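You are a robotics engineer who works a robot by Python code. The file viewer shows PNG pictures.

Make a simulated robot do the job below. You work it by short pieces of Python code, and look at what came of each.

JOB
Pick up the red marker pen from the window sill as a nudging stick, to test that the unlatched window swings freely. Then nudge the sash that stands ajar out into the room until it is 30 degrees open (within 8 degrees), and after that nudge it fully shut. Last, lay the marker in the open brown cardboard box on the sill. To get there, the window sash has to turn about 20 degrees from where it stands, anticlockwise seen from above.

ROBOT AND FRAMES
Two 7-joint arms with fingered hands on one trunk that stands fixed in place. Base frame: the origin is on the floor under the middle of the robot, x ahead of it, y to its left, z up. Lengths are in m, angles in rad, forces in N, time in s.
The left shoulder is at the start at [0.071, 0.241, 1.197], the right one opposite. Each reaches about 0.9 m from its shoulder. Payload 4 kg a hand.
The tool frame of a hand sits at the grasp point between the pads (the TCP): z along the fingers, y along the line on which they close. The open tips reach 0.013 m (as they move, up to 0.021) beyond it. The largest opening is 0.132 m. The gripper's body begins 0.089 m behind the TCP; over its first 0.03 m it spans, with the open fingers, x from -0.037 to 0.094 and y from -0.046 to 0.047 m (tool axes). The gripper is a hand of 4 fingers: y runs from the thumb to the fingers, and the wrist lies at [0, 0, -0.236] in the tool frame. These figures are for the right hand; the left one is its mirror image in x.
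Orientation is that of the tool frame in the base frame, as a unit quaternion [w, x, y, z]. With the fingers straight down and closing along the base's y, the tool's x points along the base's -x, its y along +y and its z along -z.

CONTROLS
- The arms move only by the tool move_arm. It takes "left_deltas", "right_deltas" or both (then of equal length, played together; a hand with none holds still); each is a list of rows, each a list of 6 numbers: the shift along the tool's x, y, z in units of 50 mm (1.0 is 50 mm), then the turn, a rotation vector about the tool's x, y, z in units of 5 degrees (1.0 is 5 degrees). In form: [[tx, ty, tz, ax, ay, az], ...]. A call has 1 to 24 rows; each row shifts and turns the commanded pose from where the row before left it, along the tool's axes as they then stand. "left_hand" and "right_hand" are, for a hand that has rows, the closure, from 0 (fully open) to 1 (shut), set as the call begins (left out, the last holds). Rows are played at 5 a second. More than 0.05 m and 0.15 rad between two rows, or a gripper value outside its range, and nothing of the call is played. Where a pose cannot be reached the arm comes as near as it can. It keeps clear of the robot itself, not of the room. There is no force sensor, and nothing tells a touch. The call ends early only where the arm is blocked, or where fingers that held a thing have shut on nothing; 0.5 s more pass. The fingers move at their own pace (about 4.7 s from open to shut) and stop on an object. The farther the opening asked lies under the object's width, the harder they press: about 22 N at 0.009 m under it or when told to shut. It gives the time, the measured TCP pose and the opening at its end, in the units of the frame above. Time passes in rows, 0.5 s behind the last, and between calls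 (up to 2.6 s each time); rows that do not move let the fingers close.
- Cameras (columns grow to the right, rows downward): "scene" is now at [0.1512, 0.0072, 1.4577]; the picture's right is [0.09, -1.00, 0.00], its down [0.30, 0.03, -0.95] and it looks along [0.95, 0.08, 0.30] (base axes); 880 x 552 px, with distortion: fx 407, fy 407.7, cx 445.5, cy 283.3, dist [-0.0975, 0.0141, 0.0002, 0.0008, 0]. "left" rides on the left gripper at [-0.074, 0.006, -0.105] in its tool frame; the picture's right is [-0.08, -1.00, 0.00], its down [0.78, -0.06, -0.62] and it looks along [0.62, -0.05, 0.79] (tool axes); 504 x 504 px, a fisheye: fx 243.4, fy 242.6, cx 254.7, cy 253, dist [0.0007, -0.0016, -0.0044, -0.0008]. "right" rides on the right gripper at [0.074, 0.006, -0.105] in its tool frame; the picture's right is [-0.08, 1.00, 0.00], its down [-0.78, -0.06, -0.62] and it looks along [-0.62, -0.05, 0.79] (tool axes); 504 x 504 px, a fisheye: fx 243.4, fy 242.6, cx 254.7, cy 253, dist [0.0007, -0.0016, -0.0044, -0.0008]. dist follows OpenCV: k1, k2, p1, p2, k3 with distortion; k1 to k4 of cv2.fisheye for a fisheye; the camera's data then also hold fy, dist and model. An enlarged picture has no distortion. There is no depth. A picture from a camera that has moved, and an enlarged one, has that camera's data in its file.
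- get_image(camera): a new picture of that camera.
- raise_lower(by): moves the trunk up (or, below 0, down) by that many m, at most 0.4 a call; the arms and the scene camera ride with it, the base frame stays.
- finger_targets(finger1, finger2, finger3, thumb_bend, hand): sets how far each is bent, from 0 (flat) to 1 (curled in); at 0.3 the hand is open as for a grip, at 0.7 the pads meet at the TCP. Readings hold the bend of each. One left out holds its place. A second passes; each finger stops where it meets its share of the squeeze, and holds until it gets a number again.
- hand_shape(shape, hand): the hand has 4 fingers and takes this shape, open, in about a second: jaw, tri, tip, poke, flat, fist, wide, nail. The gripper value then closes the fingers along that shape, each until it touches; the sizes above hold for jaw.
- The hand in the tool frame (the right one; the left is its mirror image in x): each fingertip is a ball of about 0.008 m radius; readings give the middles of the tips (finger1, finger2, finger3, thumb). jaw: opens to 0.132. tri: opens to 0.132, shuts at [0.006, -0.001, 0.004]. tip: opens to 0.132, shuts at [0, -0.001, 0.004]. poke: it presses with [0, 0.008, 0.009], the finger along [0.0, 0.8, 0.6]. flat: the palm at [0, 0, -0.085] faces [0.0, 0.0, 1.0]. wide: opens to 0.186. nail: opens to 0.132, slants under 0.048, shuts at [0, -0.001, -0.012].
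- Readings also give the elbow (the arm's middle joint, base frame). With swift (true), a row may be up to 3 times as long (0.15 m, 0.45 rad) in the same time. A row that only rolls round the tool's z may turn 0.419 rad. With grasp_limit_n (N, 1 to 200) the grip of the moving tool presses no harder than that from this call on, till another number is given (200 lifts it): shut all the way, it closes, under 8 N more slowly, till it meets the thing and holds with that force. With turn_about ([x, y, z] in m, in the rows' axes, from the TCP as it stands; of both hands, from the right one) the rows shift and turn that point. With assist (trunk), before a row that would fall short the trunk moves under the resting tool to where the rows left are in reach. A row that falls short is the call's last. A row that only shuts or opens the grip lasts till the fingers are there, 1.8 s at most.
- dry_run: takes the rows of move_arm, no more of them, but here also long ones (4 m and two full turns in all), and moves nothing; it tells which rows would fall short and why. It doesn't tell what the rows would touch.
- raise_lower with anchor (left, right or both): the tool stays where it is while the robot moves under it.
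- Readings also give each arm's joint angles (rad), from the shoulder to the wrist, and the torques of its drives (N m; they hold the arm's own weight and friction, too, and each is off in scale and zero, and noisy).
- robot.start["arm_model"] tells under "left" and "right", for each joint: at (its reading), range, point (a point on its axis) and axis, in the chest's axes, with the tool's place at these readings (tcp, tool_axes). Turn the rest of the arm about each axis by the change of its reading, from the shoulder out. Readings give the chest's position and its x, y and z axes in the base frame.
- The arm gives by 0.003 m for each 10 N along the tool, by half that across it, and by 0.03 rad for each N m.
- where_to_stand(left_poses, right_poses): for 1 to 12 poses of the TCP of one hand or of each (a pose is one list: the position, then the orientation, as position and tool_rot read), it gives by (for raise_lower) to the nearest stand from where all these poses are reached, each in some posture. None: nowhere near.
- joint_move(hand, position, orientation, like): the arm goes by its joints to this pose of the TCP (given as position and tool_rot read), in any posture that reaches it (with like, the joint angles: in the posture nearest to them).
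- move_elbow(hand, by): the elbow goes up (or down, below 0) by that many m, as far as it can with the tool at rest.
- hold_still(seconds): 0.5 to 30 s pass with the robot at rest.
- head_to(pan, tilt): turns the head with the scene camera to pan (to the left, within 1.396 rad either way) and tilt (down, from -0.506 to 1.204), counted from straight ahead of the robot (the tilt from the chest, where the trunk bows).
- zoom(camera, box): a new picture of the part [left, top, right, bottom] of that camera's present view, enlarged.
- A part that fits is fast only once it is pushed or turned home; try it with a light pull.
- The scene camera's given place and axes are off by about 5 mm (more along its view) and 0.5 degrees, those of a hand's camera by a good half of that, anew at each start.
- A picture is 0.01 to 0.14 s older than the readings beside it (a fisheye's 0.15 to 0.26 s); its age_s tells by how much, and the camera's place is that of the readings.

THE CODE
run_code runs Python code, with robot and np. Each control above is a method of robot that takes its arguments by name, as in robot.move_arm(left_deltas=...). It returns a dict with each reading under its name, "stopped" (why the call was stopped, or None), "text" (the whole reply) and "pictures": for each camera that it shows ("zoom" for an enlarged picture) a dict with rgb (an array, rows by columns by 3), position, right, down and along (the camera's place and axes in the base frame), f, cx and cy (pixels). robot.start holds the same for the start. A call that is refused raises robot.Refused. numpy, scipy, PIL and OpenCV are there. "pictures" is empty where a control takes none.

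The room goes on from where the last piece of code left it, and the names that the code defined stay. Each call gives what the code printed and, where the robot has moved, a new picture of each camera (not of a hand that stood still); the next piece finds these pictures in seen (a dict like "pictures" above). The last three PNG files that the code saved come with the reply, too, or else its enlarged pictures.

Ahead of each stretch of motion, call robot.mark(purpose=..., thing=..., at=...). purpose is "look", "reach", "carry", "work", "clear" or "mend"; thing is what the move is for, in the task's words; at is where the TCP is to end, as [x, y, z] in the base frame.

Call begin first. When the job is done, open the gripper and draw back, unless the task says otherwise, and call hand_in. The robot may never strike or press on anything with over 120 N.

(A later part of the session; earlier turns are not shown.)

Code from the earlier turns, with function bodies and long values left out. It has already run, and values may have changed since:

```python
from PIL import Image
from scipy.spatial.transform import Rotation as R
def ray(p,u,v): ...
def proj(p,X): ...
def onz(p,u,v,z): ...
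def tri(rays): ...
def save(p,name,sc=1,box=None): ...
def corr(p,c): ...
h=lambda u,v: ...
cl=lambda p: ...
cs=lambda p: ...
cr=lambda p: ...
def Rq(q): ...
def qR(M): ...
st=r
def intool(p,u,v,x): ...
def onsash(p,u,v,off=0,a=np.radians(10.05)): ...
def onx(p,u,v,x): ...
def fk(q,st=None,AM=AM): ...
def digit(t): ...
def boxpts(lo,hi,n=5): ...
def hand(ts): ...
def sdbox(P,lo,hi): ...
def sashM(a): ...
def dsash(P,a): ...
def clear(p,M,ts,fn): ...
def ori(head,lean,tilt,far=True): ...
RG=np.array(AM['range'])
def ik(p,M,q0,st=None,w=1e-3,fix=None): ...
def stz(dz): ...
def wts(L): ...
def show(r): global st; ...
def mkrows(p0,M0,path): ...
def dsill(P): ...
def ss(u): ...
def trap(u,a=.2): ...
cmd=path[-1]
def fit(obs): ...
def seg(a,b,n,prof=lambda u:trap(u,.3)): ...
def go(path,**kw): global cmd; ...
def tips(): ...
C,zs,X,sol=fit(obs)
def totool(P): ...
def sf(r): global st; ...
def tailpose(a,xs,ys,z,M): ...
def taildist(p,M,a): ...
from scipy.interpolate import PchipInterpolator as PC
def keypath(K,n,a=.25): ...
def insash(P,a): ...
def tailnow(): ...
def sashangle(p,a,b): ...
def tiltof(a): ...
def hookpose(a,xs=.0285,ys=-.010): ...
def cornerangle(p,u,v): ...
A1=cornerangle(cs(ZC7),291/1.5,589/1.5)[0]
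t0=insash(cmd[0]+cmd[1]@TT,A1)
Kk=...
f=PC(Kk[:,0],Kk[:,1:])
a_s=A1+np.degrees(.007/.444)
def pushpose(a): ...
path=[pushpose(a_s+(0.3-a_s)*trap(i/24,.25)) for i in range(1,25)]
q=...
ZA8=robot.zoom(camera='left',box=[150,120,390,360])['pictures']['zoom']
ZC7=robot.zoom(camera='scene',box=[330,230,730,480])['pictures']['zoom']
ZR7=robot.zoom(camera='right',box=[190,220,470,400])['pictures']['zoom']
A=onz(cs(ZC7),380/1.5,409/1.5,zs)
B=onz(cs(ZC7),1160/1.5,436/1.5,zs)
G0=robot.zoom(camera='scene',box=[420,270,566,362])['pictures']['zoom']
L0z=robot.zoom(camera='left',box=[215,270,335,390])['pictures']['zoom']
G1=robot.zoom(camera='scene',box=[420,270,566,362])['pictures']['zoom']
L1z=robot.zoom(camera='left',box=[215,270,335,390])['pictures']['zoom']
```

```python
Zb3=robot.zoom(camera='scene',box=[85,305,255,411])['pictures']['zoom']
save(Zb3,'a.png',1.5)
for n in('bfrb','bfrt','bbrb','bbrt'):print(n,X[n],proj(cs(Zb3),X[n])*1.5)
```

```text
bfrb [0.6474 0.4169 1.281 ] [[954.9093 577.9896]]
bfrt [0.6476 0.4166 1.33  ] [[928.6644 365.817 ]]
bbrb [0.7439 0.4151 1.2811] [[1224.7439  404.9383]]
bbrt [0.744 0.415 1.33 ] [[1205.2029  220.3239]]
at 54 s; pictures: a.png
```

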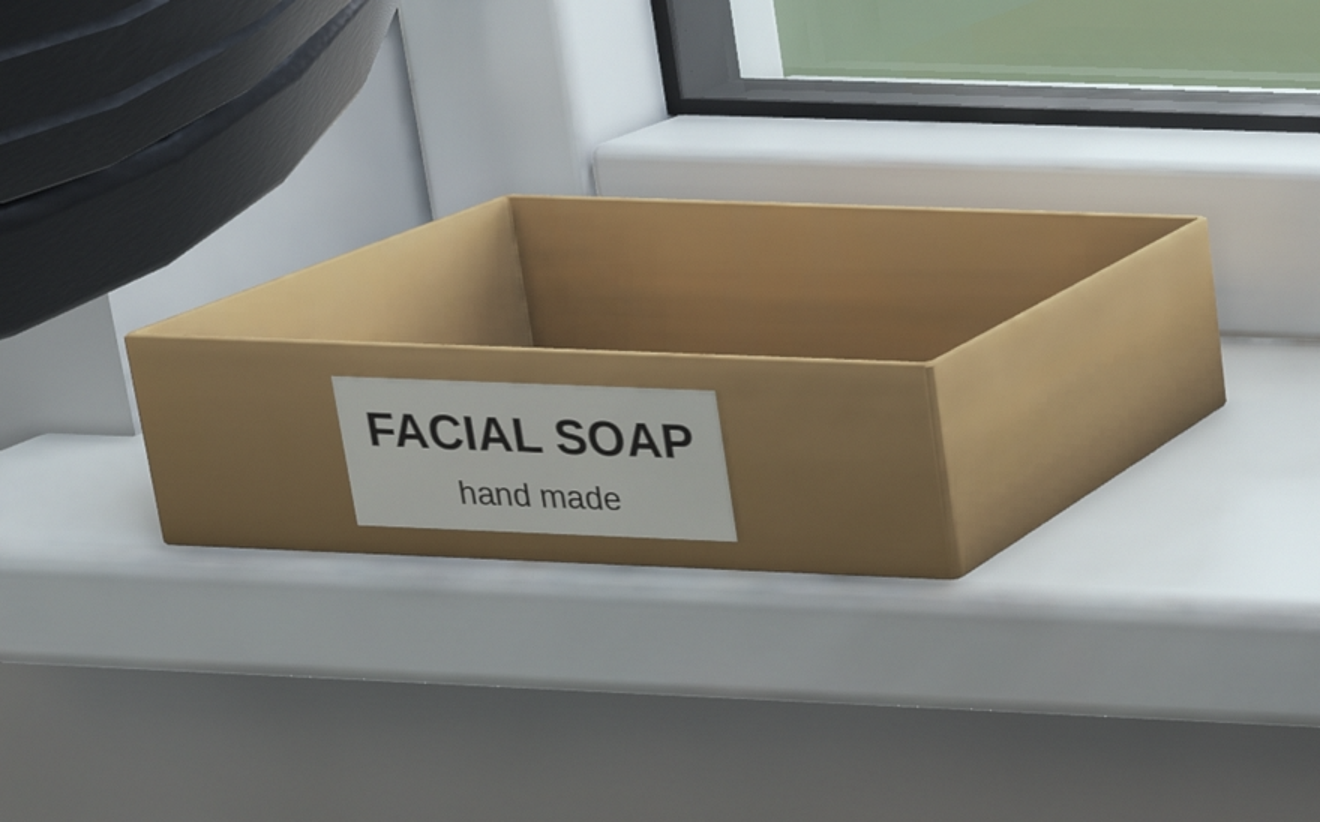

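```python
for uv in((125,335),(509,195),(1206,217),(931,364)):print(onz(cs(Zb3),uv[0]/1.5,uv[1]/1.5,1.3303))
print(onz(cs(Zb3),165/1.5,545/1.5,zs),onz(cs(Zb3),134/1.5,435/1.5,zs))
BX=[.6475,.7445,.416,.607,1.3303]
def dbox(P):
    x0,x1,y0,y1,zt=BX;w=.002
    return np.min([sdbox(P,[x0,y0,zs],[x0+w,y1,zt]),sdbox(P,[x1-w,y0,zs],[x1,y1,zt]),sdbox(P,[x0,y0,zs],[x1,y0+w,zt]),sdbox(P,[x0,y1-w,zs],[x1,y1,zt])],0)
# finger shape from the pictures; t=1 is the present grip, t=0 the release opening
def digit(t):
    A=np.array([[.031,-.089],[.0425,-.0413],[.030,-.010],[.014,.005]]);B=np.array([[.031,-.089],[.047,-.0425],[.035,-.011],[.0205,.005]]);return B+(A-B)*t
HS=np.vstack([v for t in(0,1) for v in hand([t]*4).values()])
MK=np.array([[x,0,.004] for x in np.linspace(-.0535,.082,15)])
MR=np.array([[x,.009*np.cos(t),.004+.009*np.sin(t)] for x in np.linspace(-.0535,.082,8) for t in np.linspace(0,6.283,13)])
from scipy.optimize import minimize
def solvebox(q0,tw=0):
    def cons(q):
        p,M,_=fk(q,st);Pm=p+MR@M.T
        dh=dbox(p+HS[:,:3]@M.T)-HS[:,3]
        return np.r_[dh-.002,Pm[:,2]-zs-.003,Pm[:,0]-BX[0]-.008,BX[1]-.008-Pm[:,0],Pm[:,1]-BX[2]-.012]*100
    def obj(q):
        p,M,_=fk(q,st);return 100*((p+M@[.014,0,.004])[2]+tw*min((p+MK@M.T)[:,2]))+.01*np.sum((q-q0)**2)
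    b=RG+[.12,-.12];b[3,0]=.42;b[2]=[.3,1.3]
    s=minimize(obj,q0,constraints=dict(type='ineq',fun=cons),bounds=b,method='SLSQP',options=dict(maxiter=200))
    p,M,_=fk(s.x,st);e=R.from_matrix(M@ori(0,0,0).T).as_euler('ZXY',degrees=True)*[1,-1,-1]
    print(s.success,round(cons(s.x).min(),3),'q',s.x,'p',p,'ori',e,'cap',p+M@MK[0],'tail',p+M@MK[-1]);return s.x
for hd,ln,tl,y in[(15,-20,20,.51),(25,-25,15,.51),(185,25,-20,.48),(165,20,-20,.48),(200,20,-20,.48)]:
    q0,e=ik(np.array([.705,y,1.335]),ori(hd,ln,tl),np.array([2.2,.5,.9,.6,-1.3,-1.5,-2.7 if hd<90 else .3]),st)
    solvebox(q0,.3)
```

```text
[0.6476 0.605  1.3303]
[0.7459 0.6043 1.3303]
[0.7458 0.4159 1.3303]
[0.6479 0.4163 1.3303]
[0.6469 0.6045 1.2808] [0.7021 0.6719 1.2808]
True 0.0 q [ 2.0219  0.4281  0.997   0.5085 -1.572  -1.5529 -2.882 ] p [0.7003 0.5001 1.3298] ori [ 21.4067 -24.8875  20.4095] cap [0.6833 0.5472 1.3489] tail [0.7282 0.4328 1.2919]
False -4.86 q [ 1.9455  0.3089  0.9755  0.42   -1.5325 -1.5991 -2.882 ] p [0.7083 0.4513 1.2979] ori [ 18.8493 -27.0552  15.8837] cap [0.6934 0.4984 1.3188] tail [0.7324 0.3842 1.2572]
True -0.0 q [ 2.1392  0.4562  0.7512  0.7017 -1.2962 -1.4272 -0.3152] p [0.701  0.4752 1.3206] ori [158.6413  28.2216  -3.9086] cap [0.6848 0.433  1.2917] tail [0.7282 0.5442 1.3558]
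False -41.861 q [ 0.8305  1.1363  0.7801  0.42    0.109   0.075  -0.1145] p [0.3166 0.9651 0.8835] ori [-107.291    -4.2915  -53.6328] cap [0.3686 0.9523 0.8851] tail [0.2396 0.9924 0.875 ]
True -0.0 q [ 2.0199  0.6162  1.1214  0.42   -1.0055 -1.4824  0.3536] p [0.7019 0.4772 1.324 ] ori [-149.9333  -20.212   -14.3256] cap [0.7286 0.4331 1.3388] tail [0.6649 0.5432 1.292 ]
at 54 s; pictures: none, as the robot has not moved
```

```python
BX=[.6475,.7452,.416,.605,1.3303]
for q0 in([2.0219,0.4281,0.997,0.5085,-1.572,-1.5529,-2.88],[2.1392,0.4562,0.7512,0.7017,-1.2962,-1.4272,-0.3152],[2.0199,0.6162,1.1214,0.43,-1.0055,-1.4824,0.3536]): solvebox(np.array(q0),0)
def hdist(p,M,fn): return round(float((fn(p+HS[:,:3]@M.T)-HS[:,3]).min()),4)
def mdist(p,M,fn): return round(float(fn(p+MR@M.T).min()),4)
pb=np.array([.7005,.501,1.330]);eb=[21,-24,20]
e0=R.from_matrix(cmd[1]@ori(0,0,0).T).as_euler('ZXY',degrees=True)*[1,-1,-1];print(e0,cmd[0])
K=[[0,*cmd[0],*e0],[.08,.678,.178,1.346,52,10,15],[.45,.668,.33,1.392,38,-6,17],[.82,.691,.478,1.410,25,-20,20],[1,.698,.503,1.378,21,-24,21]]
path=keypath(K,22,.25);q=np.array(st['left_joint angles'])
for p,M in path+[(pb,ori(*eb))]:
    q,e=ik(p,M,q,st);print(p,hdist(p,M,dbox),mdist(p,M,dbox),mdist(p,M,lambda P:dsash(P,0)),q,round(e,4))
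print(robot.dry_run(left_deltas=mkrows(*cmd,path+[(pb,ori(*eb))]))['text'])
```

```text
True -0.0 q [ 2.024   0.4395  1.0062  0.5205 -1.5705 -1.5443 -2.882 ] p [0.7013 0.5006 1.3289] ori [ 21.0196 -24.1295  20.595 ] cap [0.6845 0.5481 1.3473] tail [0.7289 0.4327 1.2919]
False -20.828 q [ 1.6132  1.5782  0.9819  1.7656 -0.9977  0.6866  1.0485] p [0.5768 0.6004 1.1579] ori [ 35.295  -86.3515 114.1034] cap [0.5787 0.604  1.2113] tail [0.5837 0.5969 1.0761]
True -0.0 q [ 2.0209  0.6108  1.1146  0.42   -1.0113 -1.4845  0.374 ] p [0.7018 0.4769 1.3233] ori [-148.8328  -19.7009  -13.9791] cap [0.7294 0.4332 1.3377] tail [0.6633 0.5423 1.292 ]
[53.7691 11.033  15.1484] [0.6965 0.1579 1.3402]
[0.695  0.1592 1.3406] 0.2158 0.218 -0.001 [ 2.2053  0.1531  0.9086  0.8471 -1.0053 -1.4213 -1.6643] 0.0
[0.6902 0.1629 1.3416] 0.2135 0.214 0.004 [ 2.2204  0.1729  0.9079  0.8844 -1.0067 -1.4167 -1.6595] 0.0
[0.6827 0.1696 1.3436] 0.2094 0.2069 0.0118 [ 2.2426  0.2029  0.9064  0.9367 -1.0089 -1.4131 -1.6574] 0.0
[0.6775 0.1805 1.3467] 0.2015 0.1956 0.0177 [ 2.2577  0.2304  0.9052  0.964  -1.011  -1.4206 -1.6805] 0.0
[0.6749 0.197  1.352 ] 0.1872 0.1784 0.0262 [ 2.2638  0.252   0.9034  0.9552 -1.0135 -1.4474 -1.7396] 0.0
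[0.6724 0.2199 1.3599] 0.1681 0.155 0.0423 [ 2.2663  0.2694  0.8986  0.9211 -1.0189 -1.4942 -1.8314] 0.0
[0.6705 0.2457 1.3687] 0.1481 0.1299 0.0623 [ 2.2644  0.2788  0.8898  0.8666 -1.0298 -1.5498 -1.9422] 0.0
[0.6691 0.2727 1.3774] 0.1284 0.1061 0.0848 [ 2.2586  0.282   0.8771  0.8004 -1.0472 -1.604  -2.0629] 0.0
[0.6683 0.2997 1.3853] 0.1078 0.0854 0.1085 [ 2.2499  0.2822  0.8611  0.7314 -1.0702 -1.6491 -2.1858] 0.0
[0.668  0.3257 1.3912] 0.0881 0.071 0.1319 [ 2.2399  0.2838  0.844   0.6692 -1.0958 -1.6797 -2.3016] 0.0
[0.6689 0.3514 1.3955] 0.0712 0.0636 0.1554 [ 2.2258  0.2854  0.8265  0.6054 -1.1223 -1.6978 -2.4154] 0.0
[0.6719 0.3793 1.3997] 0.0601 0.0633 0.1806 [ 2.197   0.2758  0.8075  0.5035 -1.1505 -1.7128 -2.5514] 0.0
[0.6762 0.4075 1.4035] 0.0562 0.0606 0.2065 [ 2.1377  0.2389  0.7877  0.3208 -1.177  -1.7318 -2.7264] 0.0
[0.6812 0.434  1.4066] 0.0517 0.0546 0.2311 [ 2.0908  0.2183  0.772   0.1847 -1.2045 -1.7217 -2.8732] 0.0034
[0.6861 0.457  1.4089] 0.0543 0.048 0.2528 [ 2.0885  0.2406  0.7625  0.1841 -1.231  -1.6822 -2.9431] 0.007
[0.6901 0.4744 1.4099] 0.061 0.0411 0.2694 [ 2.0787  0.2675  0.8872  0.1915 -1.382  -1.6593 -2.992 ] 0.0092
[0.6929 0.4859 1.4074] 0.059 0.0359 0.2807 [ 2.0758  0.3142  1.04    0.26   -1.5546 -1.6474 -2.992 ] 0.0096
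[0.6949 0.494  1.3993] 0.0518 0.0282 0.2885 [ 2.0728  0.342   1.0393  0.3071 -1.5701 -1.6254 -2.992 ] 0.0083
[0.6963 0.4989 1.3905] 0.0438 0.0225 0.2933 [ 2.067   0.3592  1.0293  0.3372 -1.571  -1.6075 -2.992 ] 0.0066
[0.6973 0.5015 1.3836] 0.0375 0.0169 0.2959 [ 2.0613  0.3692  1.0226  0.3553 -1.5709 -1.5955 -2.992 ] 0.0052
[0.6978 0.5027 1.3794] 0.0339 0.0139 0.297 [ 2.0576  0.3742  1.019   0.3649 -1.5707 -1.5889 -2.992 ] 0.0042
[0.698 0.503 1.378] 0.0327 0.0132 0.2973 [ 2.0562  0.3757  1.0179  0.3679 -1.5707 -1.5868 -2.992 ] 0.0039
[0.7005 0.501  1.33  ] 0.0023 0.0068 0.2955 [ 2.0143  0.4242  1.0136  0.4789 -1.568  -1.556  -2.9056] 0.0
left hand would fall short: row 14, 15, 16 (row 14: the arm is stretched; short by 0.019 m and 0.035 rad; another posture of the arm reaches the last pose; with assist the robot looks for a place from which the rows are in reach)
left fingertips at the last pose, as now bent (base frame): [[0.681, 0.522, 1.333], [0.688, 0.502, 1.323], [0.695, 0.483, 1.313], [0.714, 0.507, 1.334]]
at 54 s; pictures: scene
```

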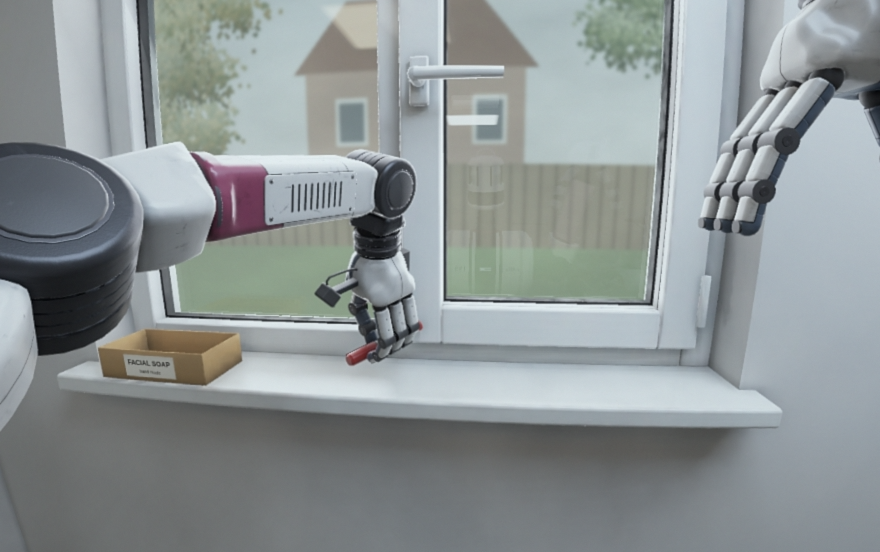

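```python
K=[[0,*cmd[0],*e0],[.08,.680,.178,1.344,52,10,16],[.45,.680,.33,1.364,38,1,25],[.8,.694,.468,1.370,25,-7,31],[1,.699,.506,1.358,21,-14,28]]
path=keypath(K,22,.25);q=np.array(st['left_joint angles'])
fin=seg(path[-1],(pb,ori(*eb)),6)
for p,M in path+fin:
    q,e=ik(p,M,q,st);print(p,hdist(p,M,dbox),mdist(p,M,dbox),mdist(p,M,lambda P:dsash(P,0)),q,round(e,4))
print(robot.dry_run(left_deltas=mkrows(*cmd,path+fin[2::3]))['text'])
```

```text
[0.6951 0.1592 1.3405] 0.2159 0.218 -0.0011 [ 2.2052  0.1525  0.9081  0.8469 -1.0059 -1.4211 -1.664 ] 0.0
[0.6906 0.1629 1.3412] 0.2136 0.214 0.0036 [ 2.2204  0.1711  0.9058  0.8853 -1.0094 -1.4152 -1.6574] 0.0
[0.6836 0.1696 1.3425] 0.2097 0.2069 0.011 [ 2.2435  0.1999  0.9018  0.9419 -1.0155 -1.4076 -1.6511] 0.0
[0.68   0.1805 1.3444] 0.2015 0.1955 0.0152 [ 2.2581  0.2249  0.8967  0.9722 -1.024  -1.4077 -1.6693] 0.0
[0.68   0.1971 1.3472] 0.1867 0.1779 0.0221 [ 2.2654  0.2482  0.8892  0.979  -1.0375 -1.4141 -1.7156] 0.0
[0.68   0.22   1.3508] 0.1664 0.1538 0.0369 [ 2.2764  0.2795  0.8773  0.9899 -1.059  -1.4199 -1.7786] 0.0
[0.68   0.2458 1.3546] 0.1443 0.1269 0.0567 [ 2.2895  0.3148  0.8628  1.0038 -1.0862 -1.4217 -1.8491] 0.0
[0.68   0.2728 1.3583] 0.122 0.0993 0.0796 [ 2.3034  0.3524  0.8469  1.0196 -1.117  -1.4184 -1.9227] 0.0
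[0.68   0.2999 1.3614] 0.0991 0.0729 0.1037 [ 2.3171  0.3911  0.831   1.0356 -1.1491 -1.4103 -1.9968] 0.0
[0.68   0.3257 1.3637] 0.0742 0.0489 0.1271 [ 2.329   0.4292  0.8164  1.0492 -1.1797 -1.3989 -2.0691] 0.0
[0.6806 0.3509 1.3653] 0.05 0.0298 0.1502 [ 2.338   0.4666  0.8034  1.0579 -1.2089 -1.3837 -2.1421] 0.0
[0.6826 0.3775 1.3668] 0.028 0.0257 0.1746 [ 2.3439  0.5049  0.7915  1.0586 -1.2387 -1.3623 -2.2223] 0.0
[0.6855 0.4041 1.3681] 0.0166 0.026 0.1991 [ 2.3454  0.5408  0.7819  1.0494 -1.2659 -1.3383 -2.3076] 0.0
[0.6887 0.4292 1.3691] 0.0167 0.0254 0.2224 [ 2.342   0.5711  0.7754  1.0294 -1.2876 -1.3157 -2.395 ] 0.0
[0.6918 0.4512 1.3698] 0.0157 0.023 0.243 [ 2.3338  0.5924  0.7718  0.9997 -1.3025 -1.2989 -2.4802] 0.0
[0.6941 0.4688 1.37  ] 0.023 0.0197 0.2596 [ 2.3216  0.6021  0.77    0.9629 -1.3105 -1.2924 -2.5577] 0.0
[0.6958 0.4825 1.3684] 0.023 0.0141 0.2729 [ 2.3038  0.6011  0.7684  0.9197 -1.3134 -1.296  -2.6278] 0.0
[0.6971 0.4926 1.3654] 0.0211 0.0082 0.2827 [ 2.2836  0.5936  0.7666  0.8771 -1.3135 -1.3047 -2.6847] 0.0
[0.698  0.4992 1.3623] 0.0192 0.0088 0.2893 [ 2.265   0.5835  0.7649  0.8401 -1.3127 -1.315  -2.7268] 0.0
[0.6986 0.5032 1.3599] 0.0177 0.0079 0.2934 [ 2.2504  0.5739  0.7637  0.8116 -1.3118 -1.3244 -2.7554] 0.0
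[0.6989 0.5053 1.3585] 0.0169 0.0075 0.2956 [ 2.2412  0.5671  0.7627  0.7937 -1.3111 -1.3308 -2.772 ] 0.0
[0.699 0.506 1.358] 0.0166 0.0072 0.2963 [ 2.238   0.5647  0.7624  0.7876 -1.3109 -1.333  -2.7774] 0.0
[0.6991 0.5057 1.3561] 0.0154 0.006 0.2961 [ 2.2292  0.5542  0.7601  0.773  -1.3104 -1.3428 -2.7833] 0.0
[0.6994 0.5047 1.3507] 0.0122 0.0059 0.2958 [ 2.2016  0.5227  0.7536  0.727  -1.3092 -1.372  -2.8024] 0.0
[0.6997 0.5035 1.344 ] 0.0087 0.0061 0.2954 [ 2.1645  0.4826  0.746   0.6633 -1.3081 -1.4084 -2.8299] 0.0
[0.7001 0.5023 1.3373] 0.0056 0.0064 0.2952 [ 2.1221  0.4394  0.7388  0.5874 -1.3075 -1.4461 -2.8638] 0.0
[0.7004 0.5013 1.3319] 0.003 0.0067 0.2954 [ 2.0811  0.3998  0.7335  0.5102 -1.3071 -1.4788 -2.8996] 0.0
[0.7005 0.501  1.33  ] 0.0023 0.0068 0.2955 [ 2.0653  0.385   0.7318  0.4791 -1.307  -1.4905 -2.9143] 0.0
every row is in reach
left fingertips at the last pose, as now bent (base frame): [[0.681, 0.522, 1.333], [0.688, 0.502, 1.323], [0.695, 0.483, 1.314], [0.714, 0.507, 1.334]]
at 54 s; pictures: scene
```

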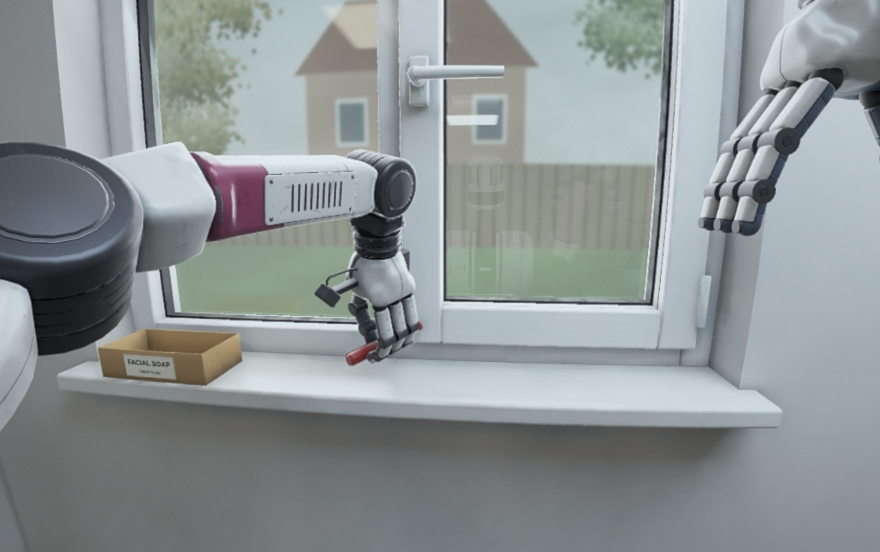

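```python
K=[[0,*cmd[0],*e0],[.08,.680,.175,1.344,52,10,16],[.45,.680,.33,1.366,38,1,25],[.8,.693,.470,1.373,25,-7,31],[1,.698,.507,1.360,21,-14,28]]
path=keypath(K,22,.25)
robot.mark(purpose='carry',thing='red marker pen',at=[float(v) for v in pb])
r=go(path)
ZA8=robot.zoom(camera='left',box=[110,70,410,370])['pictures']['zoom']
ZC7=robot.zoom(camera='scene',box=[330,230,730,480])['pictures']['zoom']
Zb4=robot.zoom(camera='scene',box=[70,270,290,408])['pictures']['zoom']
save(ZA8,'a.png',2);save(ZC7,'b.png',1.5);save(Zb4,'c.png',1.5)
```

```text
stopped None t 58.2
left_position [0.6966, 0.5085, 1.3609]
left_tool_rot [-0.265, 0.776, -0.571, 0.038]
left_width 0.0132
left_bend [0.67, 0.67, 0.67, 0.66]
left_fingertips [[-0.0232, 0.014, 0.0058], [-0.0001, 0.0141, 0.0047], [0.0228, 0.0143, 0.0046], [0.0006, -0.0147, 0.0028]]
left_joint angles [2.239, 0.569, 0.77, 0.785, -1.318, -1.339, -2.786]
left_joint torques [19.82, -4.87, 3.53, -4.88, -0.63, 0.41, -0.15]
left_elbow [0.3011, 0.4082, 1.5014]
chest position [0.0305, 0.0008, 1.3341]
trunk travel left (down, up) [-0.345, 0.006]
err [-0.0014  0.0015  0.0009] [ 0.0015  0.0013 -0.0027]
at 58 s; pictures: scene, left, a.png, b.png, c.png
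```

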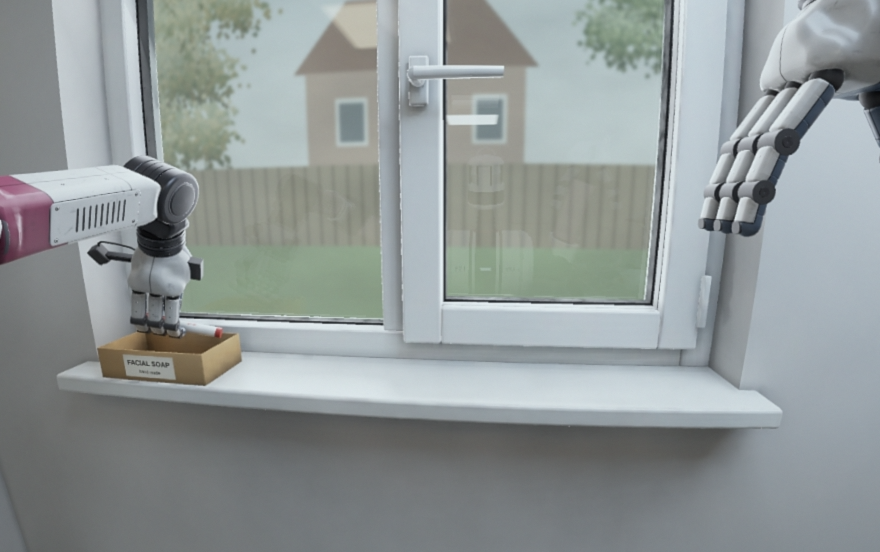

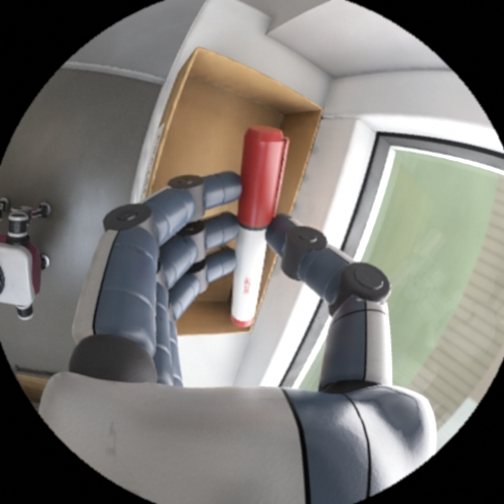

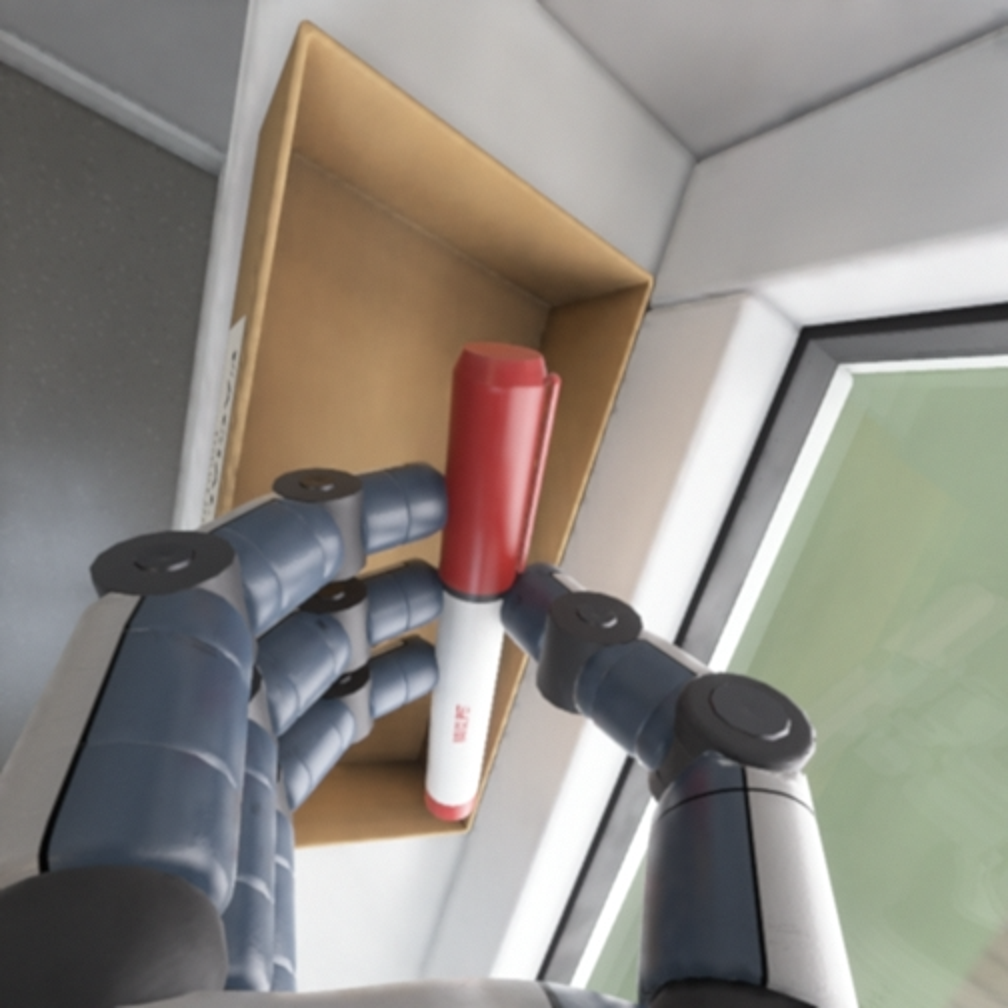

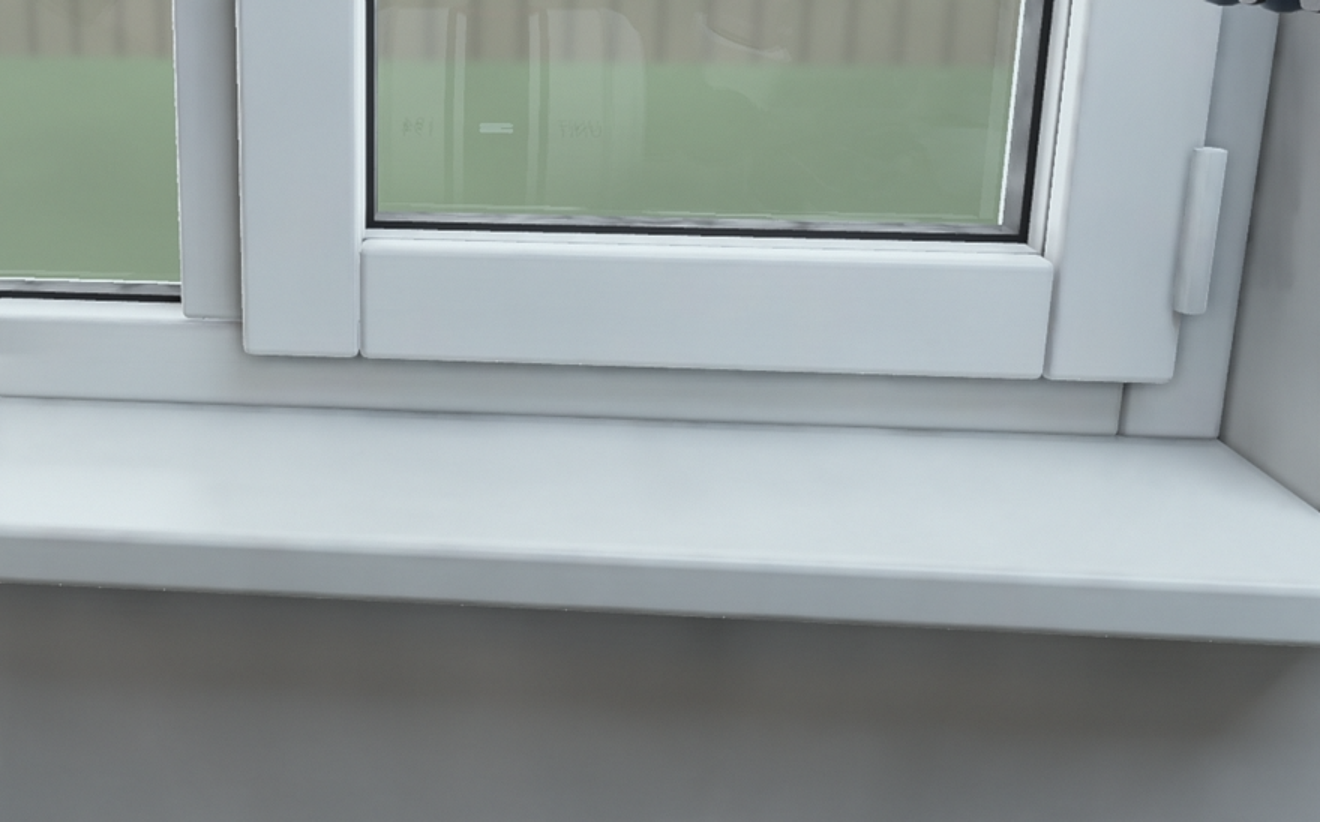

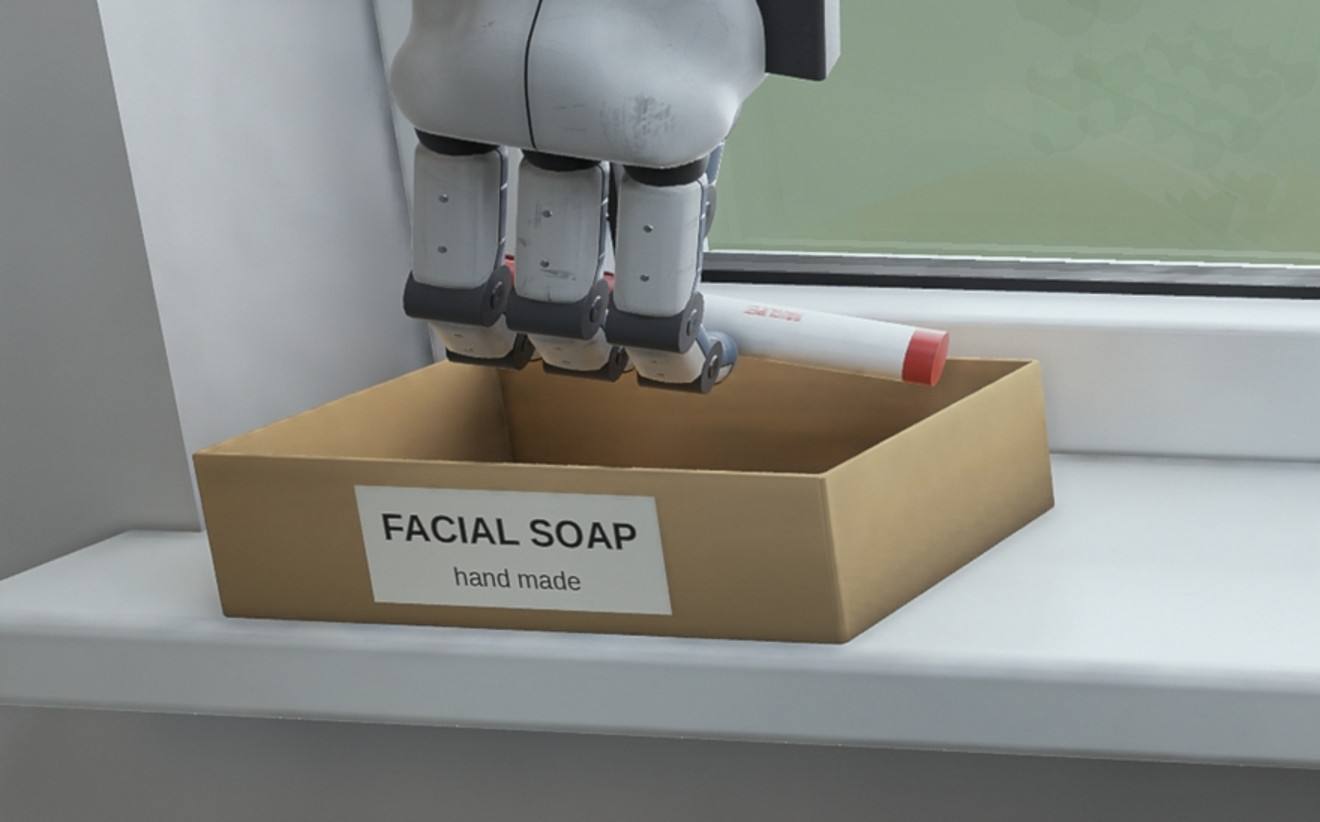

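```python
print(sashangle(cs(ZC7),(260/1.5,355/1.5),(1160/1.5,383/1.5)))
for a,b in[((303,21),(194,453)),((654,279),None),((470,830),(1036,360))]:
    print(onz(cl(ZA8),*h(*a),1.3303), tri([ray(cl(ZA8),*h(*a)),ray(cs(Zb4),b[0]/1.5,b[1]/1.5)]) if b else '')
print('tail',tri([ray(cl(ZA8),*h(449,802)),ray(cs(Zb4),940/1.5,359/1.5)]),tailnow())
pb=np.array([.7015,.501,1.3275]);eb=[20.5,-23,20.5]
fin=seg(cmd,(pb,ori(*eb)),7)
print([(hdist(p+[-.001,.001,.001],M,dbox),mdist(p+[-.001,.001,.001],M,dbox),mdist(p+[-.001,.001,.001],M,dsill)) for p,M in fin])
r=go(fin);print(tailnow())
ZA8=robot.zoom(camera='left',box=[110,70,410,370])['pictures']['zoom']
Zb5=robot.zoom(camera='scene',box=[70,270,290,408])['pictures']['zoom']
save(ZA8,'a.png',2);save(Zb5,'c.png',1.5)
```

```text
(np.float64(0.11287113934027002), array([0.7657, 0.1279, 1.3193]), array([ 0.7666, -0.326 ,  1.3193]))
[0.6443 0.6032 1.3303] (array([0.6444, 0.6021, 1.3317]), [0.0004794498723228622, 0.0004794498723229731])
[0.7406 0.6023 1.3303] 
[0.74   0.419  1.3303] (array([0.7426, 0.4166, 1.3298]), [0.0019358203595094946, 0.0019358203595095324])
tail (array([0.7242, 0.4352, 1.3364]), [0.0013046177586635253, 0.0013046177586634618]) [0.7259 0.4355 1.3372]
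[(0.017, 0.0092, 0.046), (0.0138, 0.0076, 0.0395), (0.01, 0.0074, 0.0305), (0.0067, 0.0073, 0.0214), (0.0035, 0.0072, 0.0125), (0.0015, 0.0071, 0.0061), (0.001, 0.0071, 0.004)]
stopped None t 59.9
left_position [0.6996, 0.5023, 1.3291]
left_tool_rot [-0.255, 0.772, -0.578, -0.061]
left_width 0.0132
left_bend [0.67, 0.67, 0.67, 0.66]
left_fingertips [[-0.0232, 0.014, 0.0058], [-0.0001, 0.0141, 0.0047], [0.0228, 0.0143, 0.0046], [0.0006, -0.0147, 0.0028]]
left_joint angles [2.087, 0.412, 0.73, 0.536, -1.302, -1.463, -2.892]
left_joint torques [22.39, -3.3, 1.5, -5.3, -0.72, 0.23, -0.08]
left_elbow [0.3414, 0.363, 1.472]
chest position [0.0307, 0.0009, 1.3341]
trunk travel left (down, up) [-0.345, 0.006]
err [-0.0019  0.0013  0.0016] [-0.0009 -0.0015  0.0007]
[0.7265 0.4333 1.2935]
at 60 s; pictures: scene, left, a.png, c.png
```

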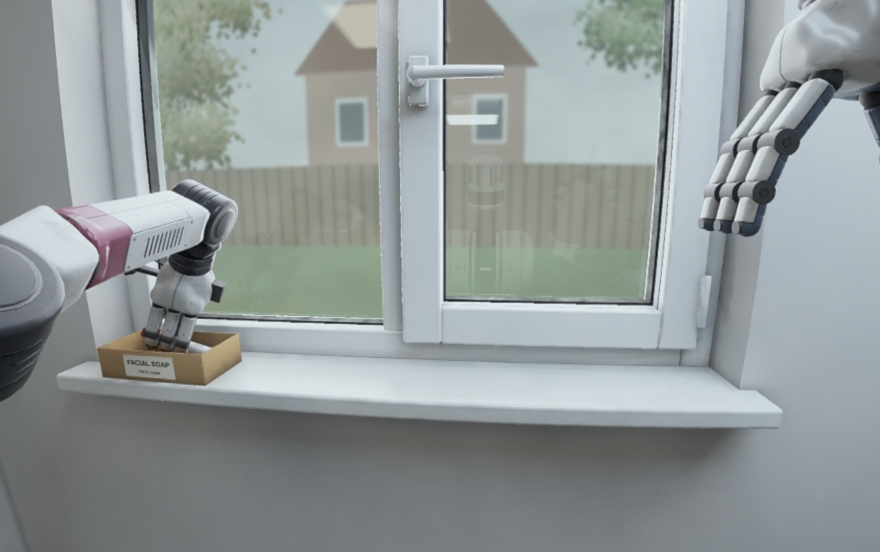

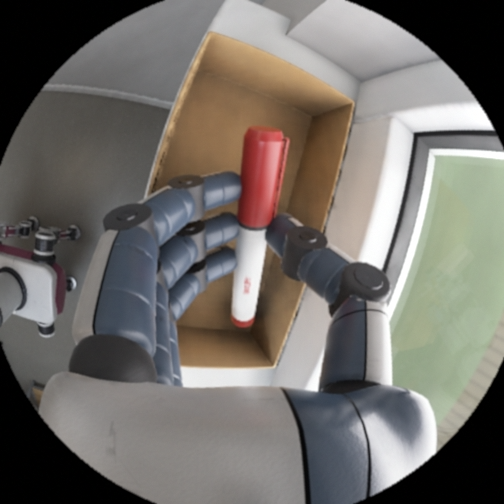

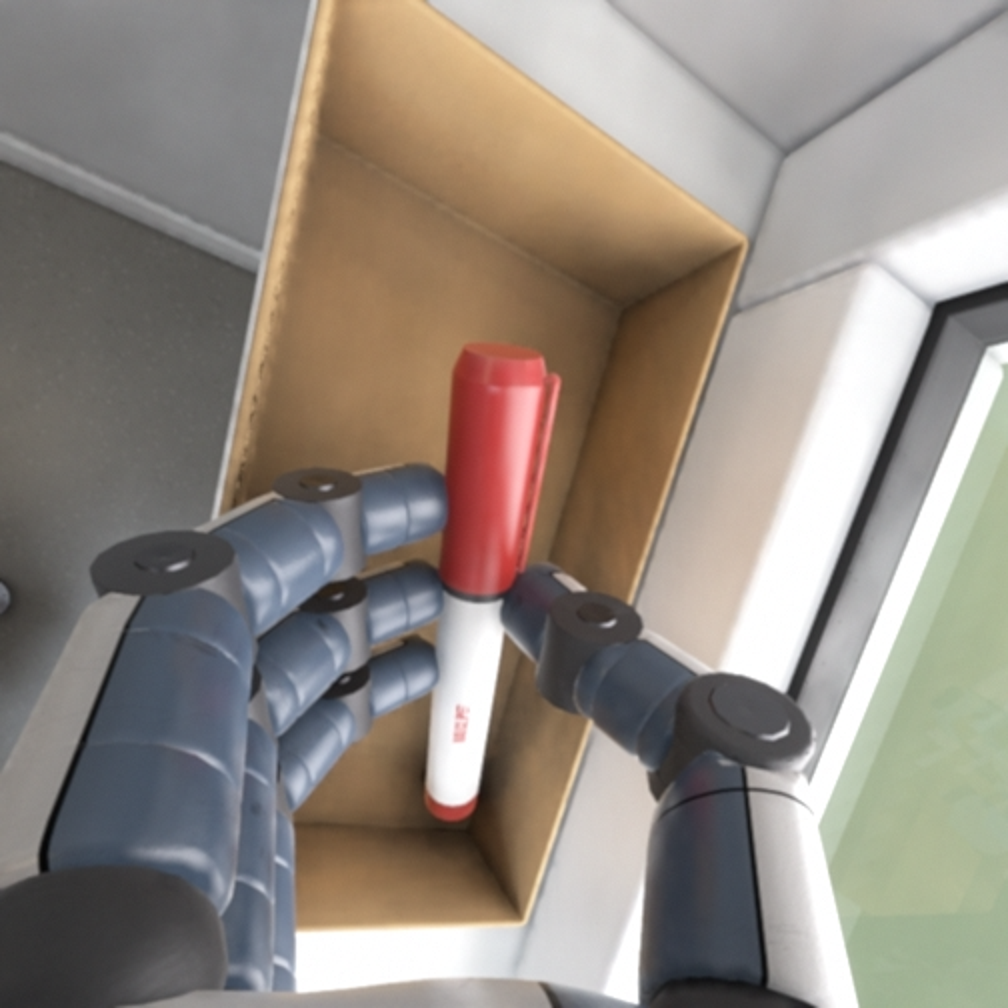

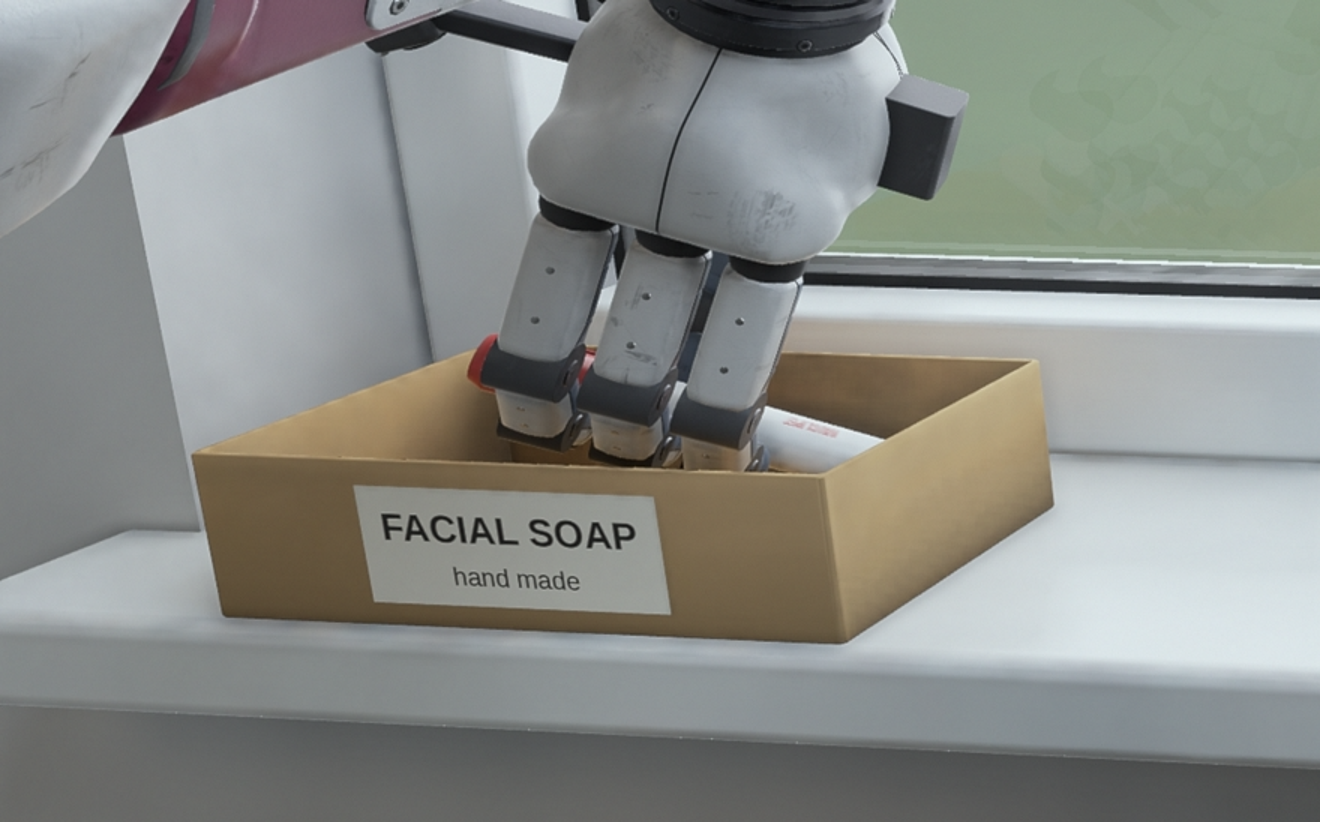

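```python
robot.mark(purpose='clear',thing='red marker pen',at=[0.57,0.45,1.41])
r=go([cmd]*2,left_hand=0.785)
ZA8=robot.zoom(camera='left',box=[110,70,410,370])['pictures']['zoom']
Zb5=robot.zoom(camera='scene',box=[70,270,290,408])['pictures']['zoom']
save(ZA8,'a.png',2);save(Zb5,'c.png',1.5)
```

```text
stopped None t 61.3
left_position [0.6994, 0.5023, 1.3292]
left_tool_rot [-0.253, 0.773, -0.578, -0.066]
left_width 0.0287
left_bend [0.62, 0.62, 0.62, 0.61]
left_fingertips [[-0.023, 0.0224, 0.0052], [-0.0005, 0.0216, 0.0056], [0.0229, 0.0203, 0.0049], [-0.0003, -0.0233, 0.0033]]
left_joint angles [2.075, 0.401, 0.731, 0.506, -1.297, -1.475, -2.911]
left_joint torques [21.69, -3.03, 2.0, -5.67, -0.6, 0.18, -0.26]
left_elbow [0.3463, 0.3542, 1.4686]
chest position [0.0306, 0.0008, 1.3341]
trunk travel left (down, up) [-0.345, 0.006]
err [-0.0021  0.0013  0.0017] [0.0012 0.0084 0.0047]
at 61 s; pictures: scene, left, a.png, c.png
```

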